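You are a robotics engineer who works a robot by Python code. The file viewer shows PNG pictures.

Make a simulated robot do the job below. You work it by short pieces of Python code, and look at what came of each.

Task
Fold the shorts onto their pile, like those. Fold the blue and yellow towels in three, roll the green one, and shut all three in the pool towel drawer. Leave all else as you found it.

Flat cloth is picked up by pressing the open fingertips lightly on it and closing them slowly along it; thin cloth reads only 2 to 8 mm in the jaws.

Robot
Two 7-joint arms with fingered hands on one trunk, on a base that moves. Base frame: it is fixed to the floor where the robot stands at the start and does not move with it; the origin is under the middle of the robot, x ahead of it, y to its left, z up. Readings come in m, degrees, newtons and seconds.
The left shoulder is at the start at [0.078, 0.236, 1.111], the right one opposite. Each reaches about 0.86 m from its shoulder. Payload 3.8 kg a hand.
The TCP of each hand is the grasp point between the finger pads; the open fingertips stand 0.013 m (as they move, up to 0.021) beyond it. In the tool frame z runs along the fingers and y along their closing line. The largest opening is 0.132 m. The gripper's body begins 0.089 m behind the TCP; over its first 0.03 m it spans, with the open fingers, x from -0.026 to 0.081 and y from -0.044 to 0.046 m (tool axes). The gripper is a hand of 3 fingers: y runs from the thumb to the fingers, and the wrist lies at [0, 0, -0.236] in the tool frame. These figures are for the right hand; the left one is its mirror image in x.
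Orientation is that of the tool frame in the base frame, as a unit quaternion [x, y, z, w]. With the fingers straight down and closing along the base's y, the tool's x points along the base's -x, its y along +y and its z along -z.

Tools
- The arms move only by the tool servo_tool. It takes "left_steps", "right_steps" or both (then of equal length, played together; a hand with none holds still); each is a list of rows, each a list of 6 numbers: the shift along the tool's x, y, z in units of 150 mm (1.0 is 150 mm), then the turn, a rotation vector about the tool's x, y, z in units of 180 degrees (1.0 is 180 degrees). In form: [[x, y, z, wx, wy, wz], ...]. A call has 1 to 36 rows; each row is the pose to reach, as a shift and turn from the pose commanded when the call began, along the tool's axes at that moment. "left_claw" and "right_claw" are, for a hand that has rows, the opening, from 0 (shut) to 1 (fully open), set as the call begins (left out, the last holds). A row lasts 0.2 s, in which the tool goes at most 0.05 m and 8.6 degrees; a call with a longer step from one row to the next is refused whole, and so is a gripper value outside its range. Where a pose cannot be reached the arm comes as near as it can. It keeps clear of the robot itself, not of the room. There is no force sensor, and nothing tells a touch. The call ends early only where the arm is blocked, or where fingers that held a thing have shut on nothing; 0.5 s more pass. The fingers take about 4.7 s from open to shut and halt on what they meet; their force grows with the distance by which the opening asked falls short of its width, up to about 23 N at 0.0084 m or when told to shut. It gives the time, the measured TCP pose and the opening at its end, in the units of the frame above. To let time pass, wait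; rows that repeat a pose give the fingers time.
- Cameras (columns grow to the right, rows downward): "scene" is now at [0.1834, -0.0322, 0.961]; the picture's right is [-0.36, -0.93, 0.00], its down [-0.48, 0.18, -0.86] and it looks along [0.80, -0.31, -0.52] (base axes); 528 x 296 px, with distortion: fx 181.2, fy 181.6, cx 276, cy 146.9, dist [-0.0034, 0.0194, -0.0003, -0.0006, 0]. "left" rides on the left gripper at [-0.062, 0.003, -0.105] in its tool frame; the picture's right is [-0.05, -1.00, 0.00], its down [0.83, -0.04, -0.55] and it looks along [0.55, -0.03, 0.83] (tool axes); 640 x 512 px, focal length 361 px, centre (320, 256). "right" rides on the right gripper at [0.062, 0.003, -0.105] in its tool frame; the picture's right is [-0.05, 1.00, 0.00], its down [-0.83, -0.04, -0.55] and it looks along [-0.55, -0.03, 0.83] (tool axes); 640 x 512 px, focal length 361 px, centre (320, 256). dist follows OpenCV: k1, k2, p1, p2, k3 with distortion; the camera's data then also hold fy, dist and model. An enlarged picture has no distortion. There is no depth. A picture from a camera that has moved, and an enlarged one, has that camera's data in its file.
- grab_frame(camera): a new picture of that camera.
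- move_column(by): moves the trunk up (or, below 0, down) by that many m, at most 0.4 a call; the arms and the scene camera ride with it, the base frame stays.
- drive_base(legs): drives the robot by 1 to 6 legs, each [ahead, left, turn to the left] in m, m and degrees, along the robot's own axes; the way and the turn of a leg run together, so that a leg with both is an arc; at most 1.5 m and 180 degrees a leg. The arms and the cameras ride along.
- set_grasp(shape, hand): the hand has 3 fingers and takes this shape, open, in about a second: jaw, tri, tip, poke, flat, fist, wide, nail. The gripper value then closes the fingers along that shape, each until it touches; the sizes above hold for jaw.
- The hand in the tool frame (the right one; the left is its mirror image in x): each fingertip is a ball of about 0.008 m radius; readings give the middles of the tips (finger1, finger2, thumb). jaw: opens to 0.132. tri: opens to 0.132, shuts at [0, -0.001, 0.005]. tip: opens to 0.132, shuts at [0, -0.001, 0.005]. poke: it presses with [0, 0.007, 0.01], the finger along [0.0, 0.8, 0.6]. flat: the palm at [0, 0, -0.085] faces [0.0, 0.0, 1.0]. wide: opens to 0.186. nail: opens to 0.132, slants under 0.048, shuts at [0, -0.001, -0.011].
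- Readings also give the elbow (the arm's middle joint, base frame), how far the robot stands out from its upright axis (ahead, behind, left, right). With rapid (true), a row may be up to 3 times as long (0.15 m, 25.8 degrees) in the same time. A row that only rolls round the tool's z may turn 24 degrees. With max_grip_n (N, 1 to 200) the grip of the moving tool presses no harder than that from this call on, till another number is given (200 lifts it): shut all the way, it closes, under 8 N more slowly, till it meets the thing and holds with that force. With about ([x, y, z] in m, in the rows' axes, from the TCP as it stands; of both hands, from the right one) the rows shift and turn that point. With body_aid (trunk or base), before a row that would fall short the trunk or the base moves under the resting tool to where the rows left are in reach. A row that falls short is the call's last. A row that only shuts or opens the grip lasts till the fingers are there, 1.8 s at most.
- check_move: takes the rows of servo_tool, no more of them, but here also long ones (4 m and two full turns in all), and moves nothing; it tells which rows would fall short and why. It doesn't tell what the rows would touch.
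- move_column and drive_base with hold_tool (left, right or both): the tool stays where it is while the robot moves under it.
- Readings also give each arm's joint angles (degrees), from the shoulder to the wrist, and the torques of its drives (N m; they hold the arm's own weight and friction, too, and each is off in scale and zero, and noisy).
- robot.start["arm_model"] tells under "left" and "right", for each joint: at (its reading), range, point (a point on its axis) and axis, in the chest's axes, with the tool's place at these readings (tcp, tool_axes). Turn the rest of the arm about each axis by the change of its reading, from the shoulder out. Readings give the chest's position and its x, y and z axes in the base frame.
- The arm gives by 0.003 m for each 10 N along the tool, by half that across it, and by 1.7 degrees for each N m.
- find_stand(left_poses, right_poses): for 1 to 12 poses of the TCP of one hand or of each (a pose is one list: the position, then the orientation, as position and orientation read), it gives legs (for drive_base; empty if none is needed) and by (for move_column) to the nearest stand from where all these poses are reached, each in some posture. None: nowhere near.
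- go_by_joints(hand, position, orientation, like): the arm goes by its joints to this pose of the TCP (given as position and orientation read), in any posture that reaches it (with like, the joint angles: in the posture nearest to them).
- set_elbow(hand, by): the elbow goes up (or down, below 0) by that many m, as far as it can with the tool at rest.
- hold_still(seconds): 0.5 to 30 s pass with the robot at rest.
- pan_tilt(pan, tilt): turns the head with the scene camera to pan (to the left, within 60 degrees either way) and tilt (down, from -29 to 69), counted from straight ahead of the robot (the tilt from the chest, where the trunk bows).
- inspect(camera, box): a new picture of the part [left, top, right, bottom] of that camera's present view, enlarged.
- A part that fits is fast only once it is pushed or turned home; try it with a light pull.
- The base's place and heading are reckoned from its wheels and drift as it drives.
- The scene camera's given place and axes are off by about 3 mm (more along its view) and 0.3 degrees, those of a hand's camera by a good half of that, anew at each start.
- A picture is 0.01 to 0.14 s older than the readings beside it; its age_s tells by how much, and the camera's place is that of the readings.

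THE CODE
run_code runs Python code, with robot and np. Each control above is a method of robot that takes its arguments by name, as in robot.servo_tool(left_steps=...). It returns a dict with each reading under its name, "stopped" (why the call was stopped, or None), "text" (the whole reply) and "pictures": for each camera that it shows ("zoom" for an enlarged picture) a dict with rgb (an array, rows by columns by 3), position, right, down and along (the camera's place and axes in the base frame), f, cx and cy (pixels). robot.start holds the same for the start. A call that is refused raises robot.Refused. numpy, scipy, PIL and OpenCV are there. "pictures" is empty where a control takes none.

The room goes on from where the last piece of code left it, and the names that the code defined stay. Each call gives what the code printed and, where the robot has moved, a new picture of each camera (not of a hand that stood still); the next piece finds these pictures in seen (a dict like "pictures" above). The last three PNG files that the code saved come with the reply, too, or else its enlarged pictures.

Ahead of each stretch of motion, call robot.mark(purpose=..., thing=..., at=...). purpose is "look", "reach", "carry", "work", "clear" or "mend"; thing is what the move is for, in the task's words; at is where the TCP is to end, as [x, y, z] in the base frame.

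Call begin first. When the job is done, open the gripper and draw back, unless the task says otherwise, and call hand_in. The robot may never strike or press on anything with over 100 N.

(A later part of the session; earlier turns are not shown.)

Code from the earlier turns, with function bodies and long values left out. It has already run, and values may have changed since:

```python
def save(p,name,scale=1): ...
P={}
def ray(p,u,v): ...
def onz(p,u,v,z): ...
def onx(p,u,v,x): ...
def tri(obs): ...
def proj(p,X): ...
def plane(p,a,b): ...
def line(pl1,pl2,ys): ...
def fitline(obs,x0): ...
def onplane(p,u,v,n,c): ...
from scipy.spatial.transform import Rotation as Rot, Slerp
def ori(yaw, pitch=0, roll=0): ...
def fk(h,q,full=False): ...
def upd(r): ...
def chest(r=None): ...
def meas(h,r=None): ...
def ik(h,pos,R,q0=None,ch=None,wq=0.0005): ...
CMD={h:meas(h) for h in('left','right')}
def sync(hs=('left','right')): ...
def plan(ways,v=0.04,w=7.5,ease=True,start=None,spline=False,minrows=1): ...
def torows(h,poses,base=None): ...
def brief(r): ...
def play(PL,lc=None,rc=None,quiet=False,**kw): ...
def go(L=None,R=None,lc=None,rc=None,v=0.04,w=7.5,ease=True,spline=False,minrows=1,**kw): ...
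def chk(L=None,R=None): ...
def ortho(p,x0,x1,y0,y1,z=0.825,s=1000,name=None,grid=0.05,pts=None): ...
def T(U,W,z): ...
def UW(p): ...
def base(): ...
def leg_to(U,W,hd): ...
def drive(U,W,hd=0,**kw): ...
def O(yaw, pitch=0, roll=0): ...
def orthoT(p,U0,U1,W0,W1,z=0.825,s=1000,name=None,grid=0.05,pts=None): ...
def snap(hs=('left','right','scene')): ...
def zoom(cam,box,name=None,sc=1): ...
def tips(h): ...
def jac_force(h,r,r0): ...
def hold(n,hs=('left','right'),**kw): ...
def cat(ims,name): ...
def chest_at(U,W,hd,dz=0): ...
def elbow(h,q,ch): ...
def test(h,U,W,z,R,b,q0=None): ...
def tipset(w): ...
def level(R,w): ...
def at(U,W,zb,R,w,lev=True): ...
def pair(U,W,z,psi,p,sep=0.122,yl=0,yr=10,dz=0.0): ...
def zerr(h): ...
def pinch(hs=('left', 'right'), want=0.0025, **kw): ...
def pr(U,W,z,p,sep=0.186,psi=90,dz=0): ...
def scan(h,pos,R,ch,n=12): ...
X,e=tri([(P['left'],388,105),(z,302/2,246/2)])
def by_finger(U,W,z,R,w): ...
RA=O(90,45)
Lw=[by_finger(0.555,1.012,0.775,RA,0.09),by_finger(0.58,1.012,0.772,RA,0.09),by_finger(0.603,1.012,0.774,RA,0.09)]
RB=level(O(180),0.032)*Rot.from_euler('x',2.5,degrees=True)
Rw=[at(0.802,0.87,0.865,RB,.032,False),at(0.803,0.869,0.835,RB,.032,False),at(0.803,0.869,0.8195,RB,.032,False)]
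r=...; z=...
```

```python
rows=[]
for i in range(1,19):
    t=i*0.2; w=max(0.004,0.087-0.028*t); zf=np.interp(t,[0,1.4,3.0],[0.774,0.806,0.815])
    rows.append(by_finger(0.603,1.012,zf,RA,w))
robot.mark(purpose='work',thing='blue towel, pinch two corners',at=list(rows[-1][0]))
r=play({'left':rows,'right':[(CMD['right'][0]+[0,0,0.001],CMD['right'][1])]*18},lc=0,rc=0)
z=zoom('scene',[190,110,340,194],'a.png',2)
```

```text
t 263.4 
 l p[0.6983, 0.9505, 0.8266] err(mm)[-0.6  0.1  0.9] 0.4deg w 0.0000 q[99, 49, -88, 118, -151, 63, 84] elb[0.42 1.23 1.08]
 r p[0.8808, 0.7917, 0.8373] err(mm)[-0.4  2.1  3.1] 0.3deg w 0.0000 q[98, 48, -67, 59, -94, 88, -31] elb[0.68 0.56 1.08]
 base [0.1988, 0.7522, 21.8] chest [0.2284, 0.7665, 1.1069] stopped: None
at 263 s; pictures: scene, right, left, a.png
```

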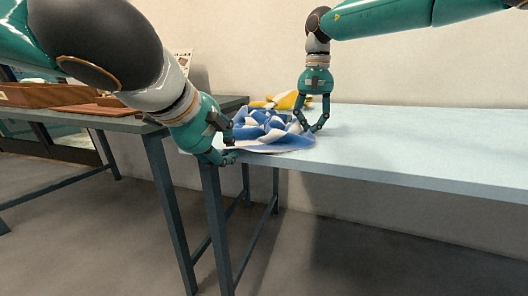

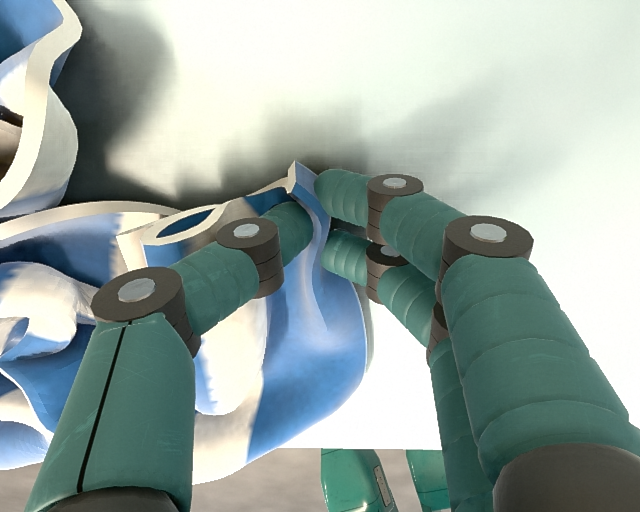

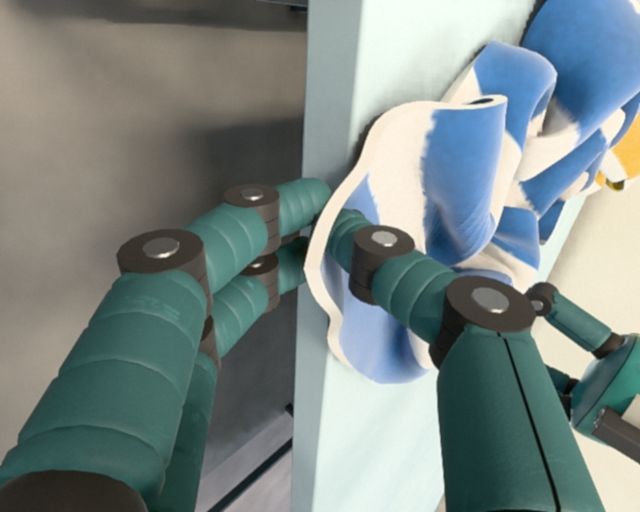

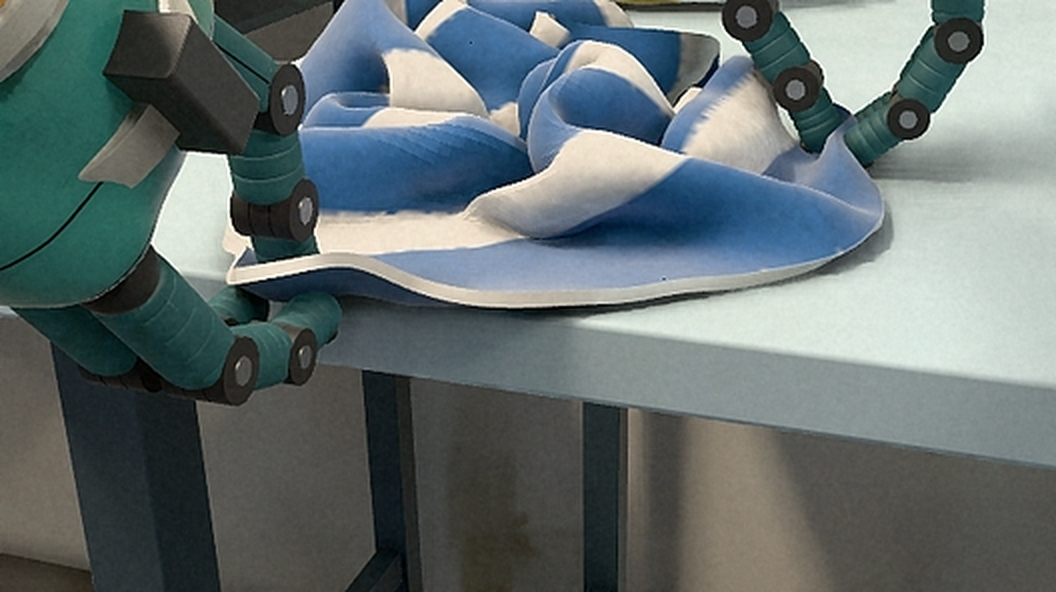

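```python
def RBp(x,y,z,yaw,pitch=0,roll=0,b=None):
    b=base() if b is None else b; Rz=Rot.from_euler('z',b[2],degrees=True)
    return np.array([b[0],b[1],0])+Rz.apply([x,y,z]),Rz*ori(yaw,pitch,roll)
def rel(p):
    b=base(); return Rot.from_euler('z',-b[2],degrees=True).apply(np.array(p)-[b[0],b[1],0])
print(rel(CMD['left'][0]),rel(CMD['right'][0]))
Lw=[(T(0.597,1.012,0.88),O(92,45)),RBp(0.58,0.04,1.1,85,48),RBp(0.6,0.075,1.38,90,70)]
Rw=[(T(0.795,0.868,0.89),O(175,3)),RBp(0.62,-0.205,1.1,115,30),RBp(0.6,-0.185,1.38,90,70)]
r=chk(L=Lw,R=Rw)
if 'every row' in r['text']:
    robot.mark(purpose='carry',thing='blue towel, lift to hang open',at=list(Lw[-1][0]))
    r=go(L=Lw,R=Rw,v=0.035,spline=True)
    upd(robot.pan_tilt(pan=-3,tilt=0))
```

```text
[ 0.538  -0.0017  0.8257] [ 0.6475 -0.2187  0.8342]
every row is in reach
left fingertips at the last pose, as now bent (base frame): [[0.727, 1.057, 1.375], [0.736, 1.035, 1.375], [0.735, 1.047, 1.387]]
right fingertips at the last pose, as now bent (base frame): [[0.832, 0.793, 1.374], [0.822, 0.815, 1.374], [0.83, 0.806, 1.39]]
t 267.7 
 l p[0.727, 1.0436, 1.3815] err(mm)[-1.  -1.1  1.5] 0.3deg w 0.0000 q[146, 55, -67, 92, -119, 90, 65] elb[0.37 1.18 1.32]
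 r p[0.8234, 0.803, 1.3808] err(mm)[-1.2 -0.3  0.8] 0.3deg w 0.0000 q[132, 67, -48, 98, -121, 93, 52] elb[0.64 0.49 1.27]
 base [0.1988, 0.7522, 21.8] chest [0.2288, 0.7662, 1.1069] stopped: None
at 269 s; pictures: scene, right, left
```

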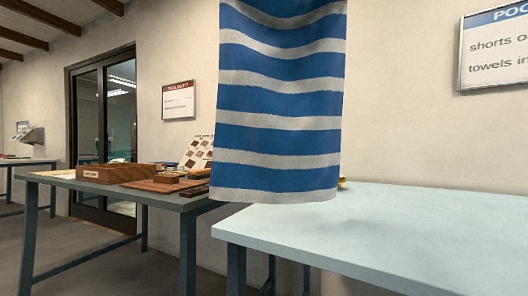

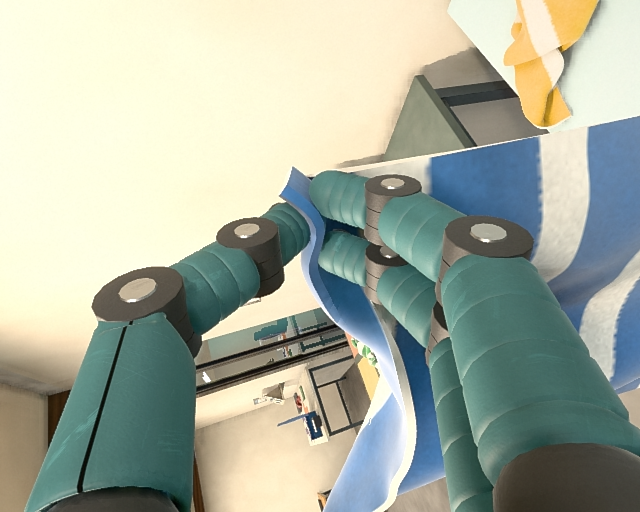

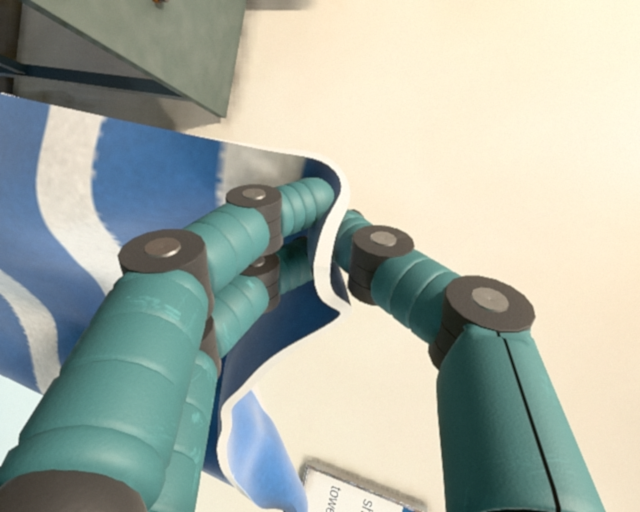

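```python
snap(['scene']); ps=P['scene']
for q in [(210,199),(335,199),(275,204)]:
    o,d=ray(ps,*q); n=Rot.from_euler('z',base()[2],degrees=True).apply([1,0,0]); print(rel(onplane(ps,*q,n,n@CMD['left'][0])))
robot.mark(purpose='carry',thing='blue towel, to the free part of the table',at=list(T(0.56,0.6,1.2)))
r=drive(0.10,0.50,0)
WB=0.48
def p2(U,z,p,sep=0.272,Wc=None,roll=0,dU=0):
    Wc=WB if Wc is None else Wc
    return (T(U+dU,Wc+sep/2,z),O(90,p,-roll)),(T(U-dU,Wc-sep/2,z),O(90,p,roll))
ws=[p2(0.60,1.345,65),p2(0.565,1.28,55),p2(0.57,1.19,45)]
Lw=[w[0] for w in ws];Rw=[w[1] for w in ws]
r=chk(L=Lw,R=Rw)
if 'every row' in r['text']:
    r=go(L=Lw,R=Rw,v=0.03,spline=True)
```

```text
[0.6    0.1205 0.898 ]
[ 0.6    -0.162   0.8934]
[ 0.6    -0.0236  0.8843]
leg [ -0.09   -0.256 -27.2  ] took 6.0 now UW [0.1028 0.5009] hd 0.7 None chest [0.178, 0.4893, 1.1072]
every row is in reach
left fingertips at the last pose, as now bent (base frame): [[0.629, 0.571, 1.184], [0.626, 0.547, 1.183], [0.635, 0.559, 1.192]]
right fingertips at the last pose, as now bent (base frame): [[0.6, 0.277, 1.184], [0.601, 0.301, 1.183], [0.611, 0.288, 1.195]]
t 277.8 
 l p[0.6254, 0.5599, 1.1893] err(mm)[-0.   0.3 -0.7] 0.2deg w 0.0000 q[136, 67, -62, 123, -94, 100, 85] elb[0.48 0.86 1.28]
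 r p[0.5996, 0.2889, 1.1894] err(mm)[-0.2  0.1 -0.6] 0.1deg w 0.0000 q[131, 76, -56, 127, -93, 100, 80] elb[0.39 0.02 1.26]
 base [0.1495, 0.4889, -4.7] chest [0.1782, 0.4893, 1.1069] stopped: None
at 278 s; pictures: scene, right, left
```

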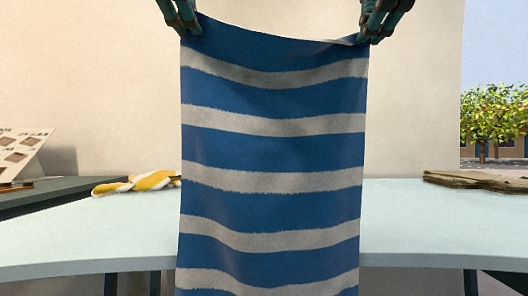

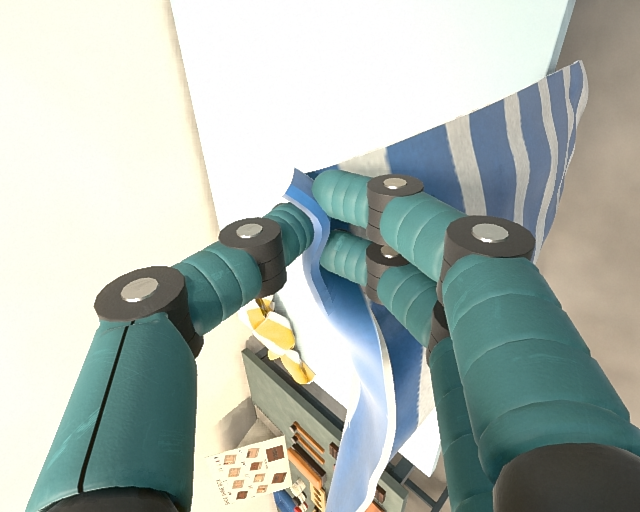

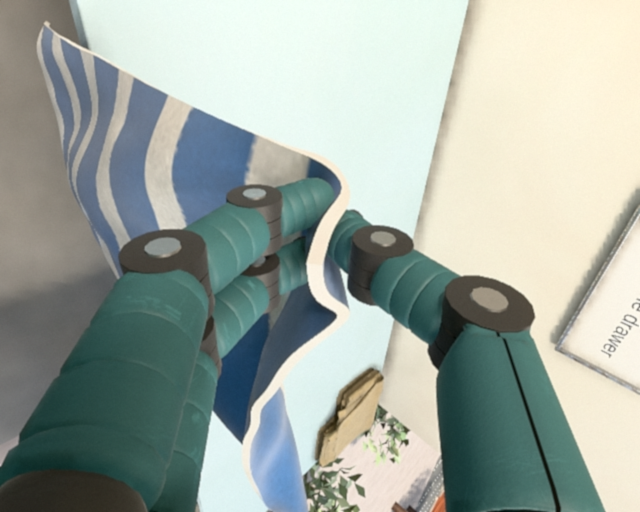

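```python
ws=[p2(0.66,1.16,42,0.283),p2(0.76,1.125,42,0.285),p2(0.84,1.11,45,0.285)]
Lw=[w[0] for w in ws];Rw=[w[1] for w in ws]
robot.mark(purpose='work',thing='blue towel, lay flat',at=list(Lw[-1][0]))
r=go(L=Lw,R=Rw,v=0.025,spline=True)
upd(robot.pan_tilt(pan=0,tilt=15)); z=zoom('scene',[150,100,420,251],'a.png',2)
```

```text
t 281.0 
 l p[0.8946, 0.5402, 1.1097] err(mm)[-0.3 -0.5 -0.3] 0.1deg w 0.0000 q[122, 49, -72, 73, -113, 74, 53] elb[0.55 0.78 1.21]
 r p[0.869, 0.2576, 1.1098] err(mm)[ 1.   0.6 -0.2] 0.2deg w 0.0000 q[118, 56, -68, 77, -114, 75, 50] elb[0.48 0.09 1.2 ]
 base [0.1495, 0.4889, -4.7] chest [0.1782, 0.4893, 1.1069] stopped: None
at 282 s; pictures: scene, right, left, a.png
```

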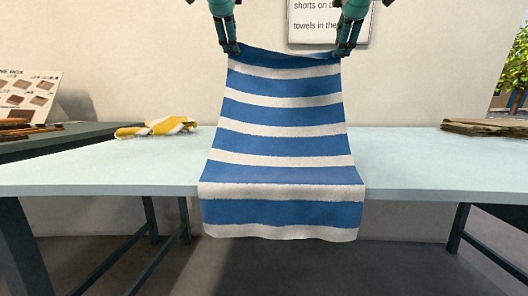

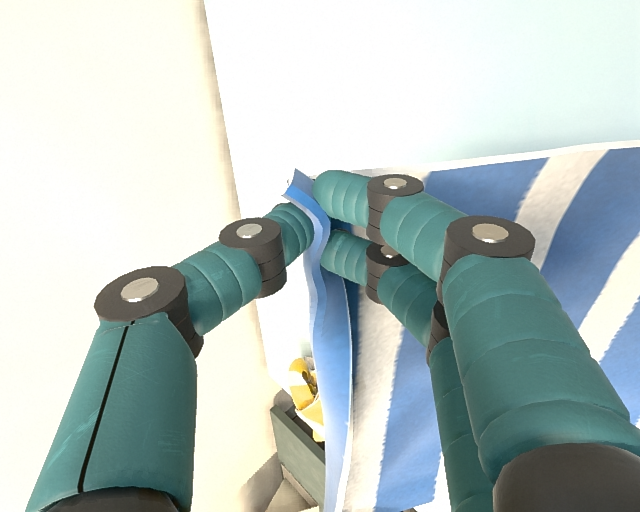

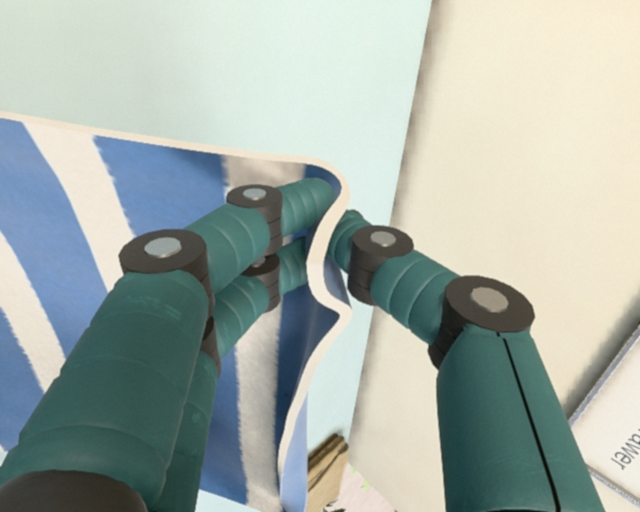

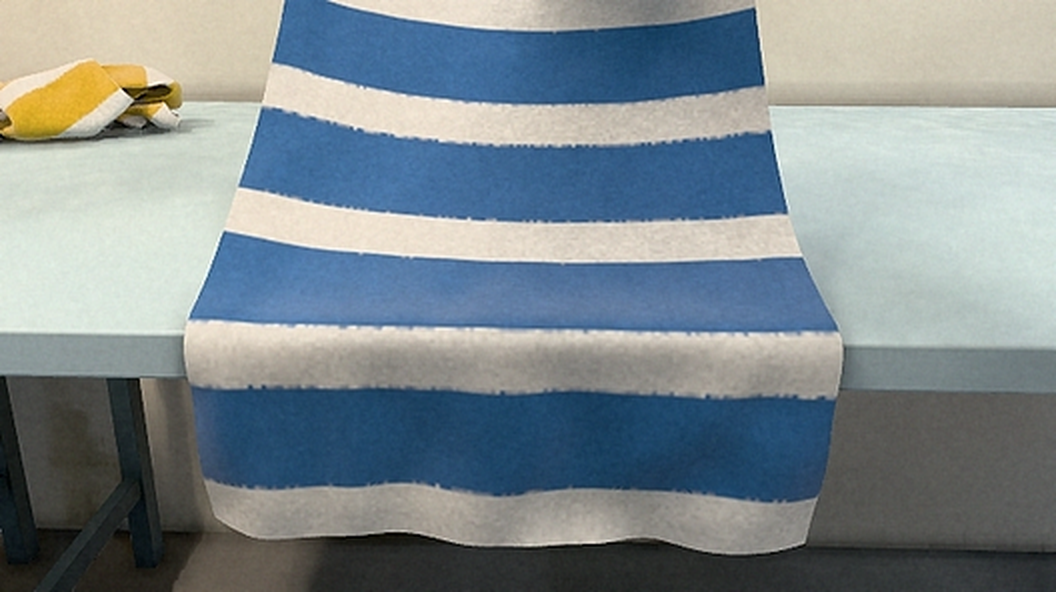

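```python
l,rr=p2(0.905,1.14,55,0.285)
r=go(L=l,R=rr,v=0.02); z=zoom('scene',[150,100,420,251],'a.png',2)
```

```text
t 285.2 
 l p[0.9594, 0.5341, 1.1402] err(mm)[-0.2 -0.5  0.2] 0.2deg w 0.0000 q[123, 43, -72, 58, -120, 63, 48] elb[0.56 0.75 1.2 ]
 r p[0.933, 0.251, 1.1402] err(mm)[0.3 0.2 0.2] 0.2deg w 0.0000 q[119, 50, -68, 64, -121, 64, 45] elb[0.49 0.12 1.19]
 base [0.1495, 0.4889, -4.7] chest [0.1782, 0.4893, 1.1069] stopped: None
at 285 s; pictures: scene, right, left, a.png
```

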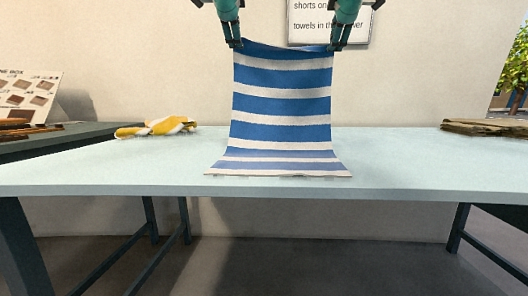

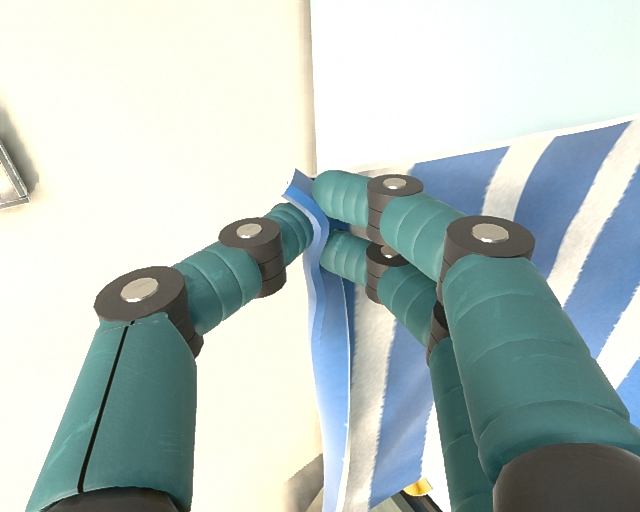

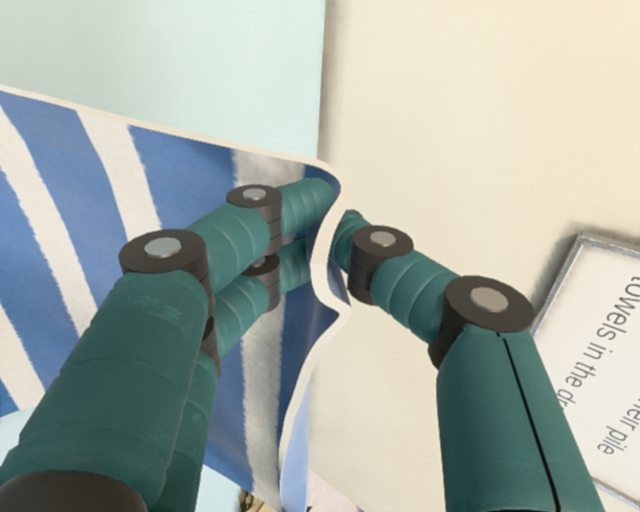

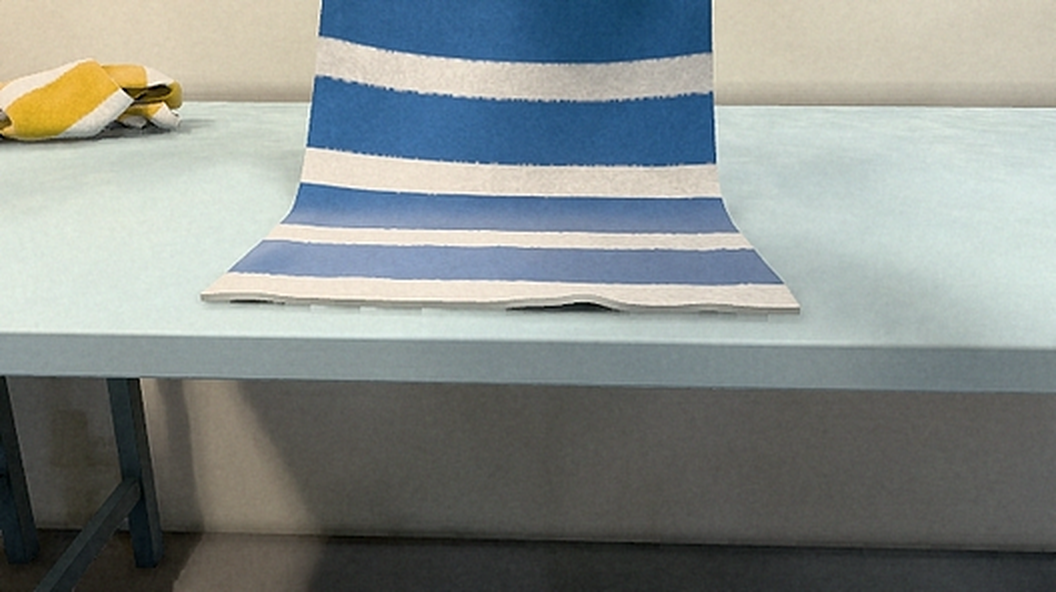

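```python
r=drive(0.32,0.49,0,hold_tool='both'); print(UW(CMD['left'][0]),UW(CMD['right'][0]))
snap(['scene']); orthoT(P['scene'],0.55,1.0,0.25,0.72,z=0.824,s=1800,name='a.png')
```

```text
leg [ 0.217 -0.012 -0.7  ] took 6.9 now UW [0.3076 0.4916] hd -0.2 None chest [0.3872, 0.456, 1.106]
[0.8984 0.6198 1.1396] [0.8988 0.3356 1.1401]
at 292 s; pictures: scene, right, left, a.png
```

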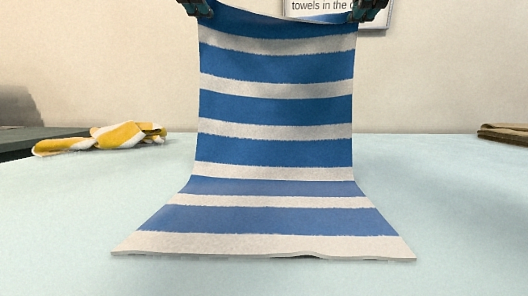

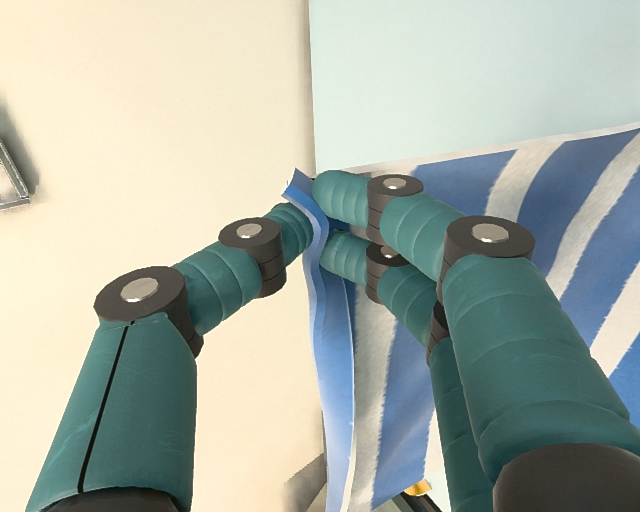

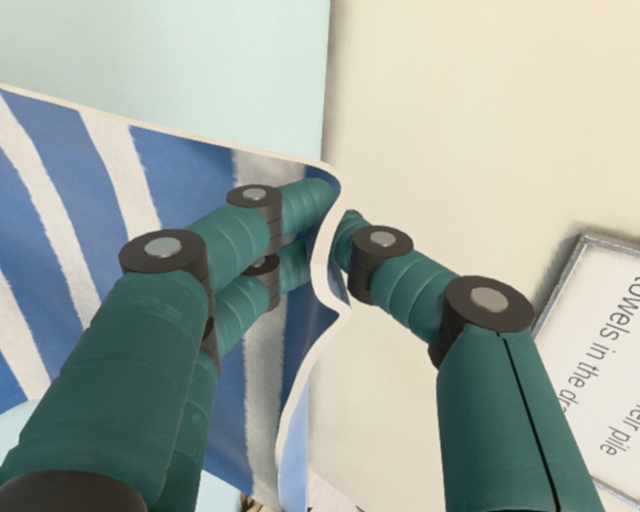

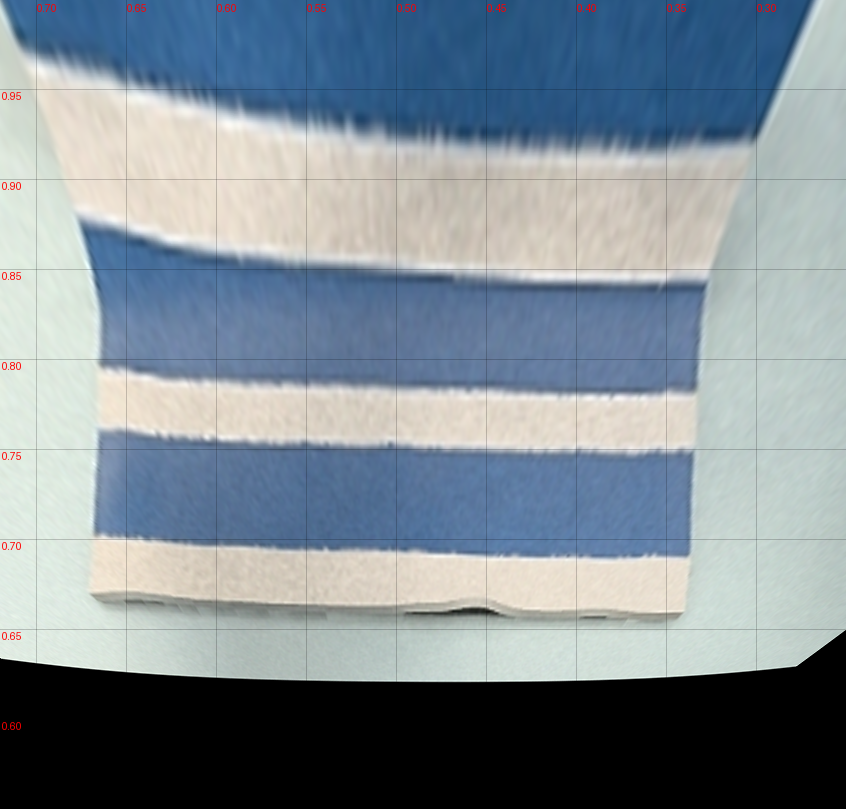

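```python
WB=0.501
ws=[p2(0.95,1.08,45,0.285,0.488,dU=0.002),p2(1.005,1.02,40,0.285,0.496,dU=0.004),p2(1.028,0.98,33,0.285,dU=0.005),p2(1.01,0.955,22,0.285,dU=0.005),p2(0.96,0.93,10,0.285,dU=0.005),p2(0.905,0.89,0,0.285,dU=0.005),p2(0.874,0.85,-8,0.285,dU=0.005)]
Lw=[w[0] for w in ws];Rw=[w[1] for w in ws]
r=chk(L=Lw,R=Rw)
if 'every row' in r['text']:
    robot.mark(purpose='work',thing='blue towel, fold the first third',at=list(Lw[-1][0]))
    r=go(L=Lw,R=Rw,v=0.022,w=6,spline=True)
    snap(); a=orthoT(P['left'],0.62,1.1,0.28,0.72,z=0.828,s=1400); b=orthoT(P['scene'],0.62,1.1,0.28,0.72,z=0.828,s=1400); cat([a,b],'b.png')
```

```text
every row is in reach
left fingertips at the last pose, as now bent (base frame): [[0.933, 0.571, 0.845], [0.93, 0.547, 0.845], [0.943, 0.558, 0.844]]
right fingertips at the last pose, as now bent (base frame): [[0.892, 0.263, 0.846], [0.894, 0.287, 0.846], [0.908, 0.274, 0.845]]
t 297.7 
 l p[0.9355, 0.558, 0.8505] err(mm)[-0.2  0.1  0.5] 0.3deg w 0.0000 q[103, 49, -74, 75, -84, 92, 48] elb[0.77 0.78 1.1 ]
 r p[0.8982, 0.2749, 0.8506] err(mm)[-0.7 -0.2  0.6] 0.2deg w 0.0000 q[102, 47, -72, 76, -86, 93, 51] elb[0.7  0.08 1.1 ]
 base [0.3526, 0.4605, -5.6] chest [0.3872, 0.4559, 1.1059] stopped: None
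at 298 s; pictures: scene, right, left, b.png
```

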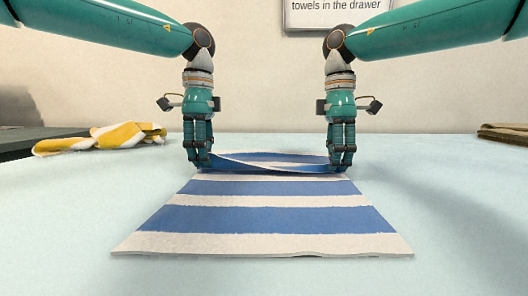

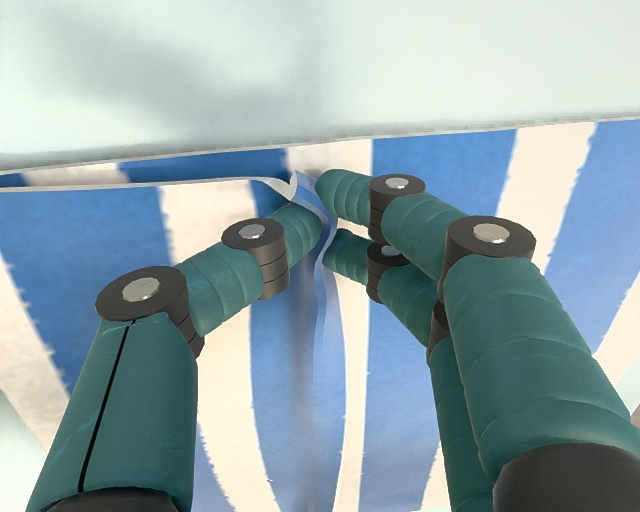

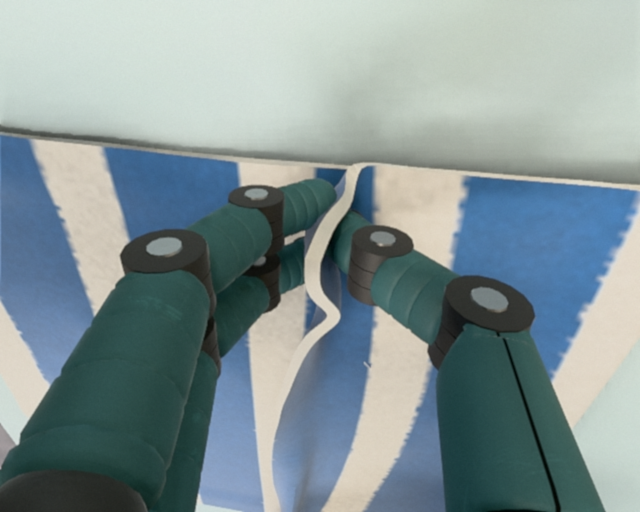

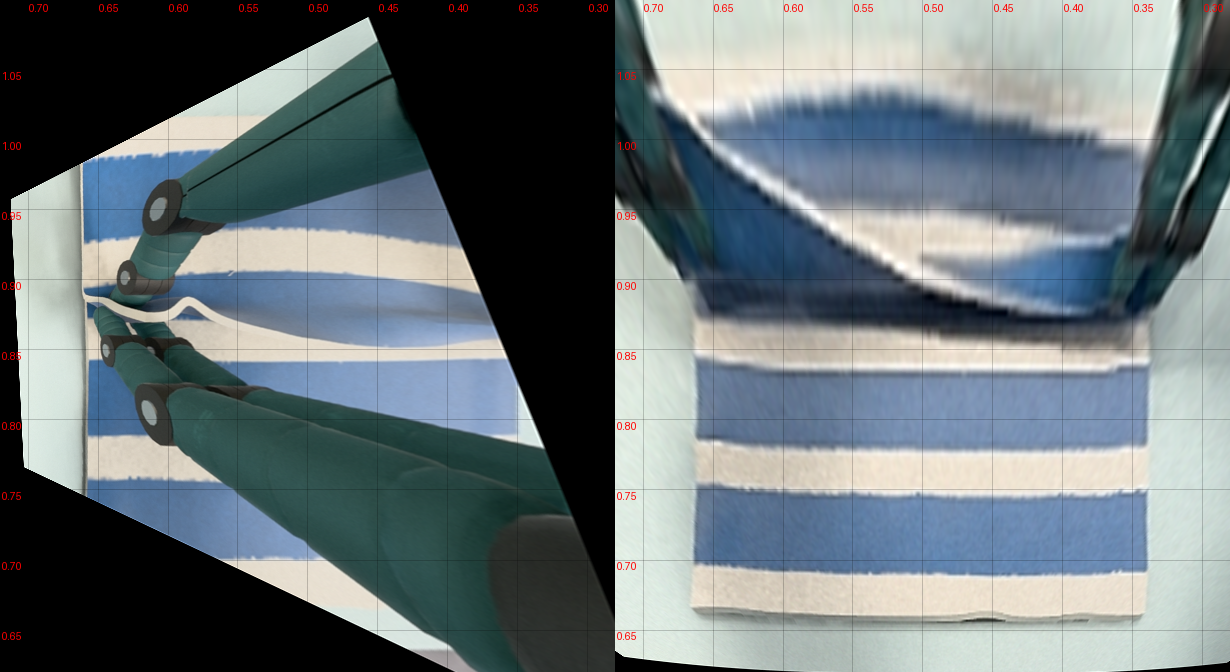

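```python
robot.mark(purpose='clear',thing='blue towel, first fold',at=list(p2(0.85,0.86,-5)[0][0]))
l,rr=p2(0.852,0.853,-6,0.285,dU=0.005)
r=go(L=l,R=rr,lc=0.032/.132,rc=0.032/.132,minrows=6,ease=False,quiet=True)
def edgeR(yaw=90,w=0.032,tilt=2.0,roll=0): return level(O(yaw,0,roll),w)*Rot.from_euler('x',tilt,degrees=True)
RB=edgeR()
Lw=[(T(0.835,0.644,0.885),O(90,-3)),(T(0.73,0.644,0.89),O(90,0)),at(0.682,0.643,0.85,RB,.032,False)]
Rw=[(T(0.828,0.36,0.885),O(90,-3)),(T(0.725,0.36,0.89),O(90,0)),at(0.675,0.362,0.85,RB,.032,False)]
robot.mark(purpose='reach',thing='blue towel, near corners',at=list(Lw[-1][0]))
r=go(L=Lw,R=Rw,v=0.03,spline=True)
snap(); a=orthoT(P['left'],0.6,0.76,0.56,0.72,z=0.825,s=3500,pts=list(tips('left')),grid=0.02); b=orthoT(P['right'],0.6,0.76,0.28,0.44,z=0.825,s=3500,pts=list(tips('right')),grid=0.02); cat([a,b],'b.png')
```

```text
t 301.9 
 l p[0.7395, 0.5763, 0.8642] err(mm)[0.  0.3 0.8] 0.1deg w 0.0328 q[100, 69, -74, 133, -90, 84, 87] elb[0.72 0.87 1.13]
 r p[0.7059, 0.2966, 0.8636] err(mm)[-0.2 -0.3  0.2] 0.2deg w 0.0336 q[98, 63, -70, 132, -92, 88, 91] elb[0.65 0.   1.11]
 base [0.3526, 0.4605, -5.6] chest [0.3873, 0.4558, 1.1059] stopped: None
at 302 s; pictures: scene, right, left, b.png
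```

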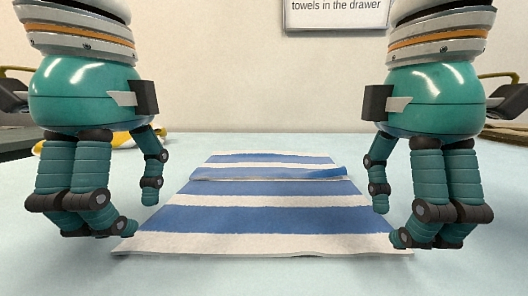

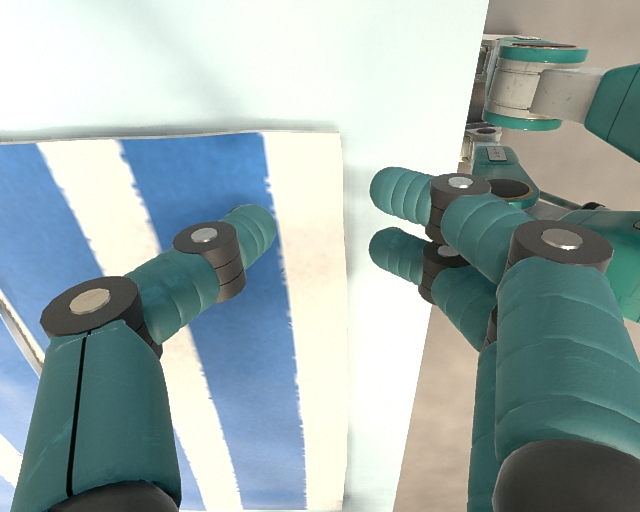

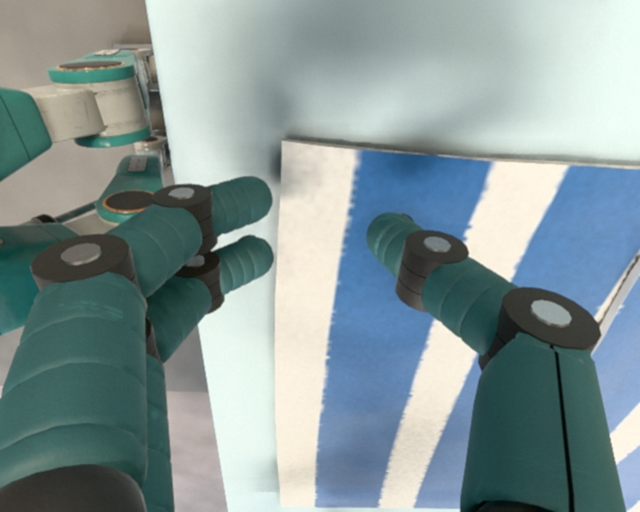

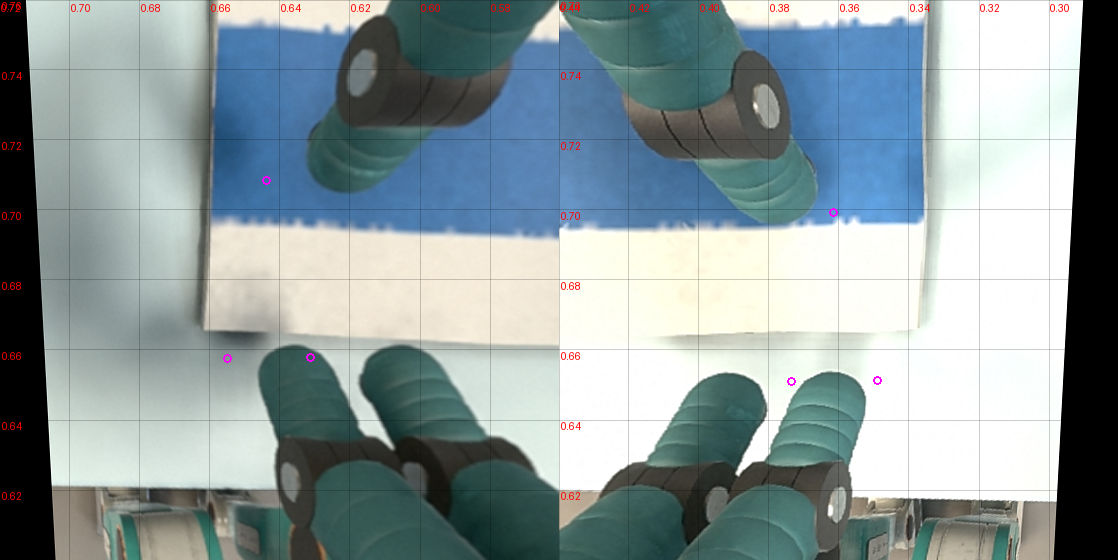

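```python
r=go(L=at(0.679,0.639,0.816,RB,.032,False),R=at(0.679,0.36,0.819,RB,.032,False),v=0.01); print(tips('left'),tips('right'))
robot.mark(purpose='work',thing='blue towel, pinch the near corners',at=list(CMD['left'][0]))
r=pinch(); z=zoom('scene',[80,140,450,296],'a.png',2)
```

```text
t 303.4 
 l p[0.7368, 0.5726, 0.8325] err(mm)[0.7 0.3 3.1] 0.5deg w 0.0331 q[97, 67, -76, 133, -97, 82, 89] elb[0.72 0.87 1.11]
 r p[0.7104, 0.2946, 0.8357] err(mm)[0.5 0.1 3.3] 0.4deg w 0.0328 q[95, 62, -72, 131, -97, 86, 91] elb[0.65 0.   1.1 ]
 base [0.3526, 0.4605, -5.6] chest [0.3864, 0.4559, 1.1062] stopped: None
[[0.6553 0.6509 0.8266]
 [0.6556 0.6273 0.8267]
 [0.7045 0.6397 0.8305]] [[0.6561 0.3474 0.8299]
 [0.6557 0.372  0.8309]
 [0.704  0.3596 0.8324]]
t 305.8 
 l p[0.7368, 0.5722, 0.8315] err(mm)[ 0.7 -0.1  2.1] 0.3deg w 0.0064 q[97, 67, -76, 133, -97, 82, 88] elb[0.72 0.87 1.11]
 r p[0.7107, 0.2949, 0.835] err(mm)[0.8 0.4 2.6] 0.3deg w 0.0075 q[95, 62, -72, 131, -97, 86, 90] elb[0.65 0.   1.1 ]
 base [0.3526, 0.4605, -5.6] chest [0.3869, 0.456, 1.106] stopped: None
at 306 s; pictures: scene, right, left, a.png
```

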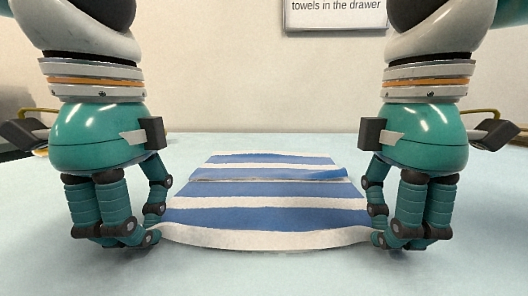

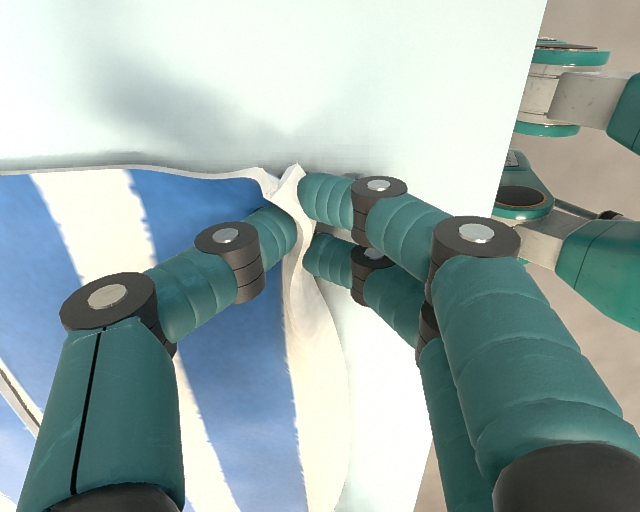

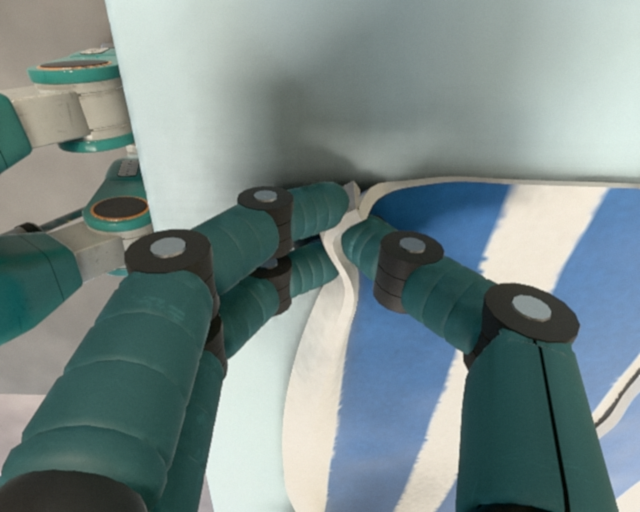

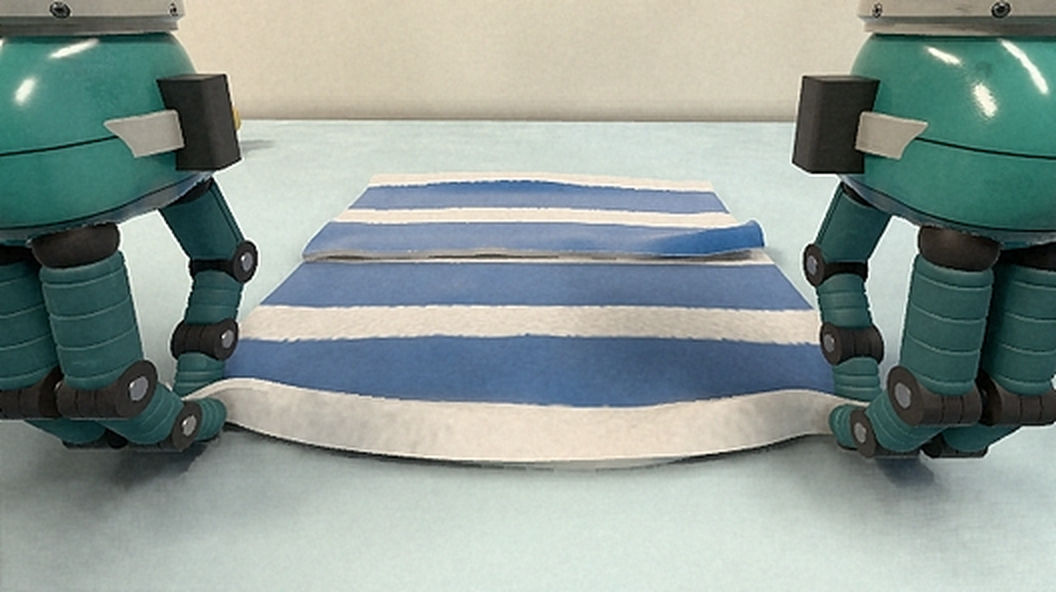

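```python
WB=0.4995; s=0.281
ws=[p2(0.69,0.868,0,s),p2(0.742,0.925,0,s),p2(0.83,0.956,0,s),p2(0.915,0.928,0,s),p2(0.962,0.875,0,s),p2(0.972,0.853,0,s)]
Lw=[w[0] for w in ws];Rw=[w[1] for w in ws]
robot.mark(purpose='work',thing='blue towel, fold the last third',at=list(Lw[-1][0]))
r=go(L=Lw,R=Rw,v=0.024,spline=True)
snap(); a=orthoT(P['left'],0.75,1.1,0.28,0.72,z=0.834,s=1400); b=orthoT(P['right'],0.75,1.1,0.28,0.72,z=0.834,s=1400); cat([a,b],'b.png'); z=zoom('scene',[170,110,380,228],'a.png',2)
```

```text
t 309.9 
 l p[1.0274, 0.5463, 0.853] err(mm)[-0.5  0.6  0. ] 0.4deg w 0.0058 q[106, 38, -75, 49, -90, 87, 34] elb[0.78 0.71 1.1 ]
 r p[1.0013, 0.2652, 0.8537] err(mm)[-0.2 -0.7  0.7] 0.5deg w 0.0052 q[106, 35, -72, 47, -92, 88, 34] elb[0.73 0.15 1.1 ]
 base [0.3526, 0.4605, -5.6] chest [0.387, 0.4559, 1.1059] stopped: None
at 310 s; pictures: scene, right, left, b.png, a.png
```

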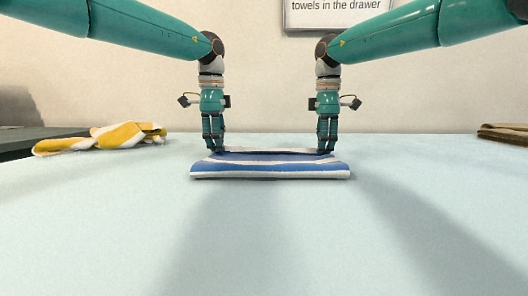

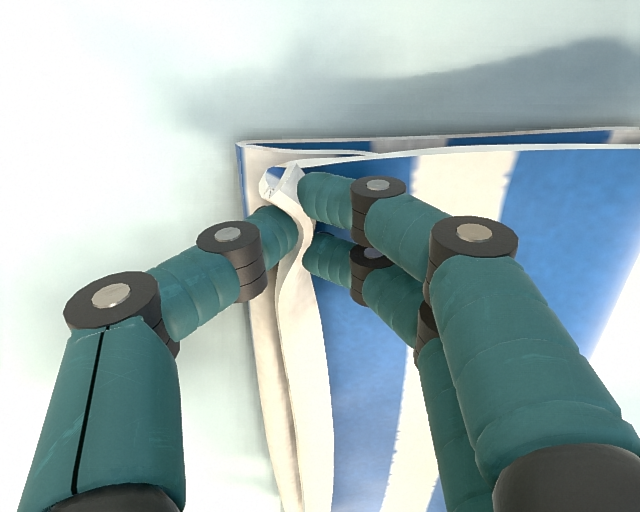

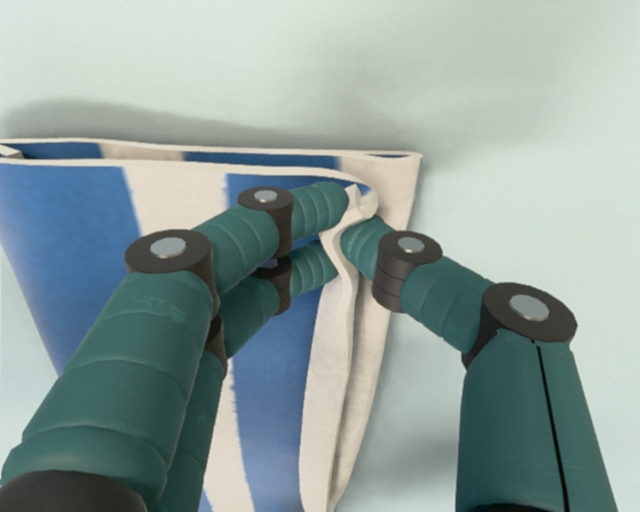

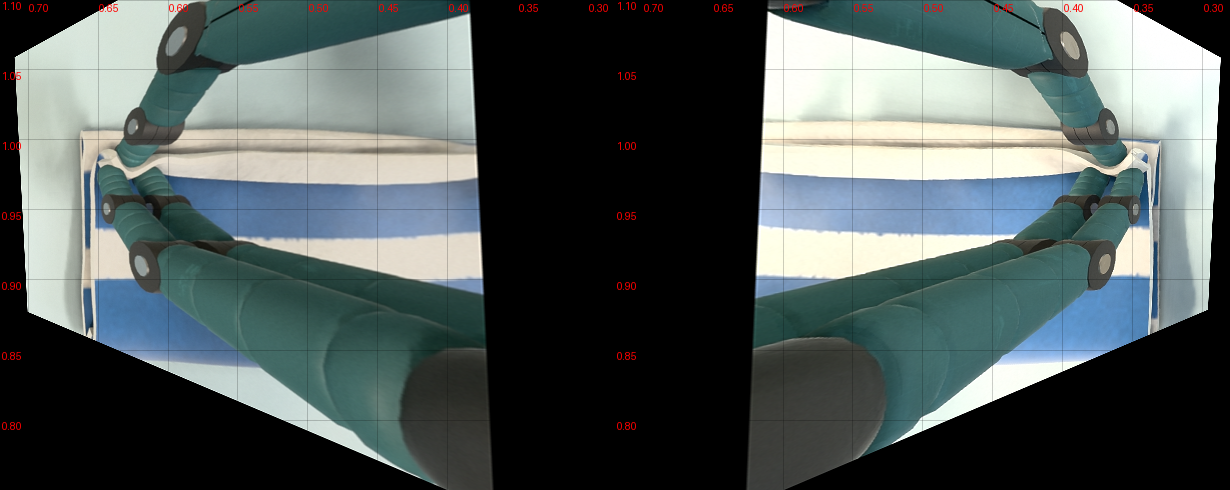

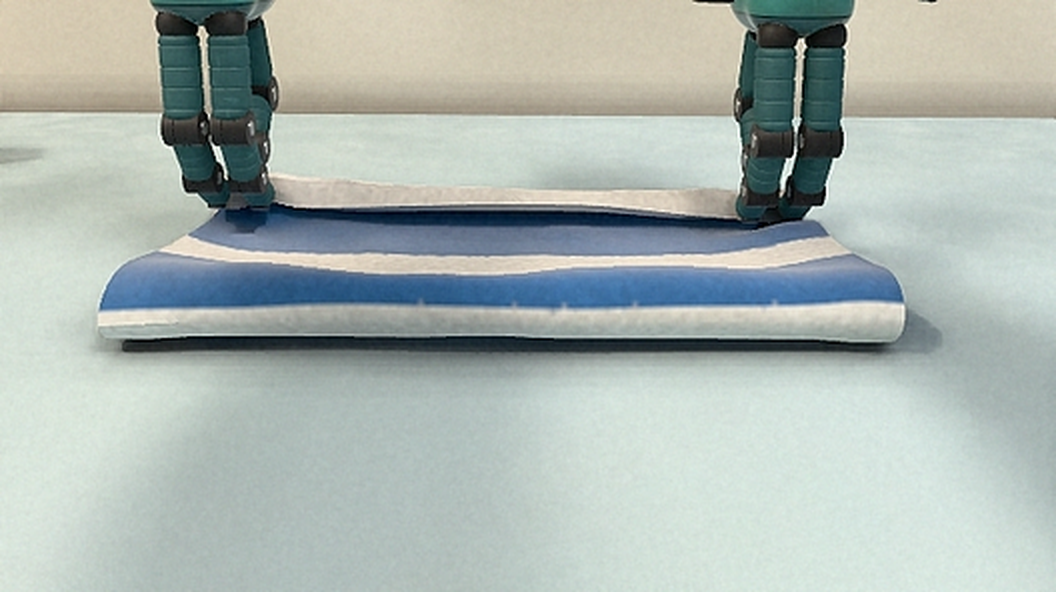

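```python
l,rr=p2(0.964,0.852,0,s); r=go(L=l,R=rr,quiet=True)
l,rr=p2(0.99,0.851,3,s)
r=go(L=l,R=rr,lc=0.4,rc=0.4,minrows=9,ease=False)
z=zoom('scene',[170,110,380,228],'a.png',2)
```

```text
t 313.1 
 l p[1.046, 0.5439, 0.8512] err(mm)[ 0.2 -0.1  0.2] 0.2deg w 0.0525 q[106, 36, -75, 45, -91, 85, 32] elb[0.78 0.7  1.1 ]
 r p[1.0188, 0.2635, 0.8508] err(mm)[-0.6 -0.7 -0.2] 0.1deg w 0.0534 q[107, 33, -73, 43, -94, 86, 32] elb[0.73 0.16 1.1 ]
 base [0.3526, 0.4605, -5.6] chest [0.3871, 0.4559, 1.1058] stopped: None
at 313 s; pictures: scene, right, left, a.png
```

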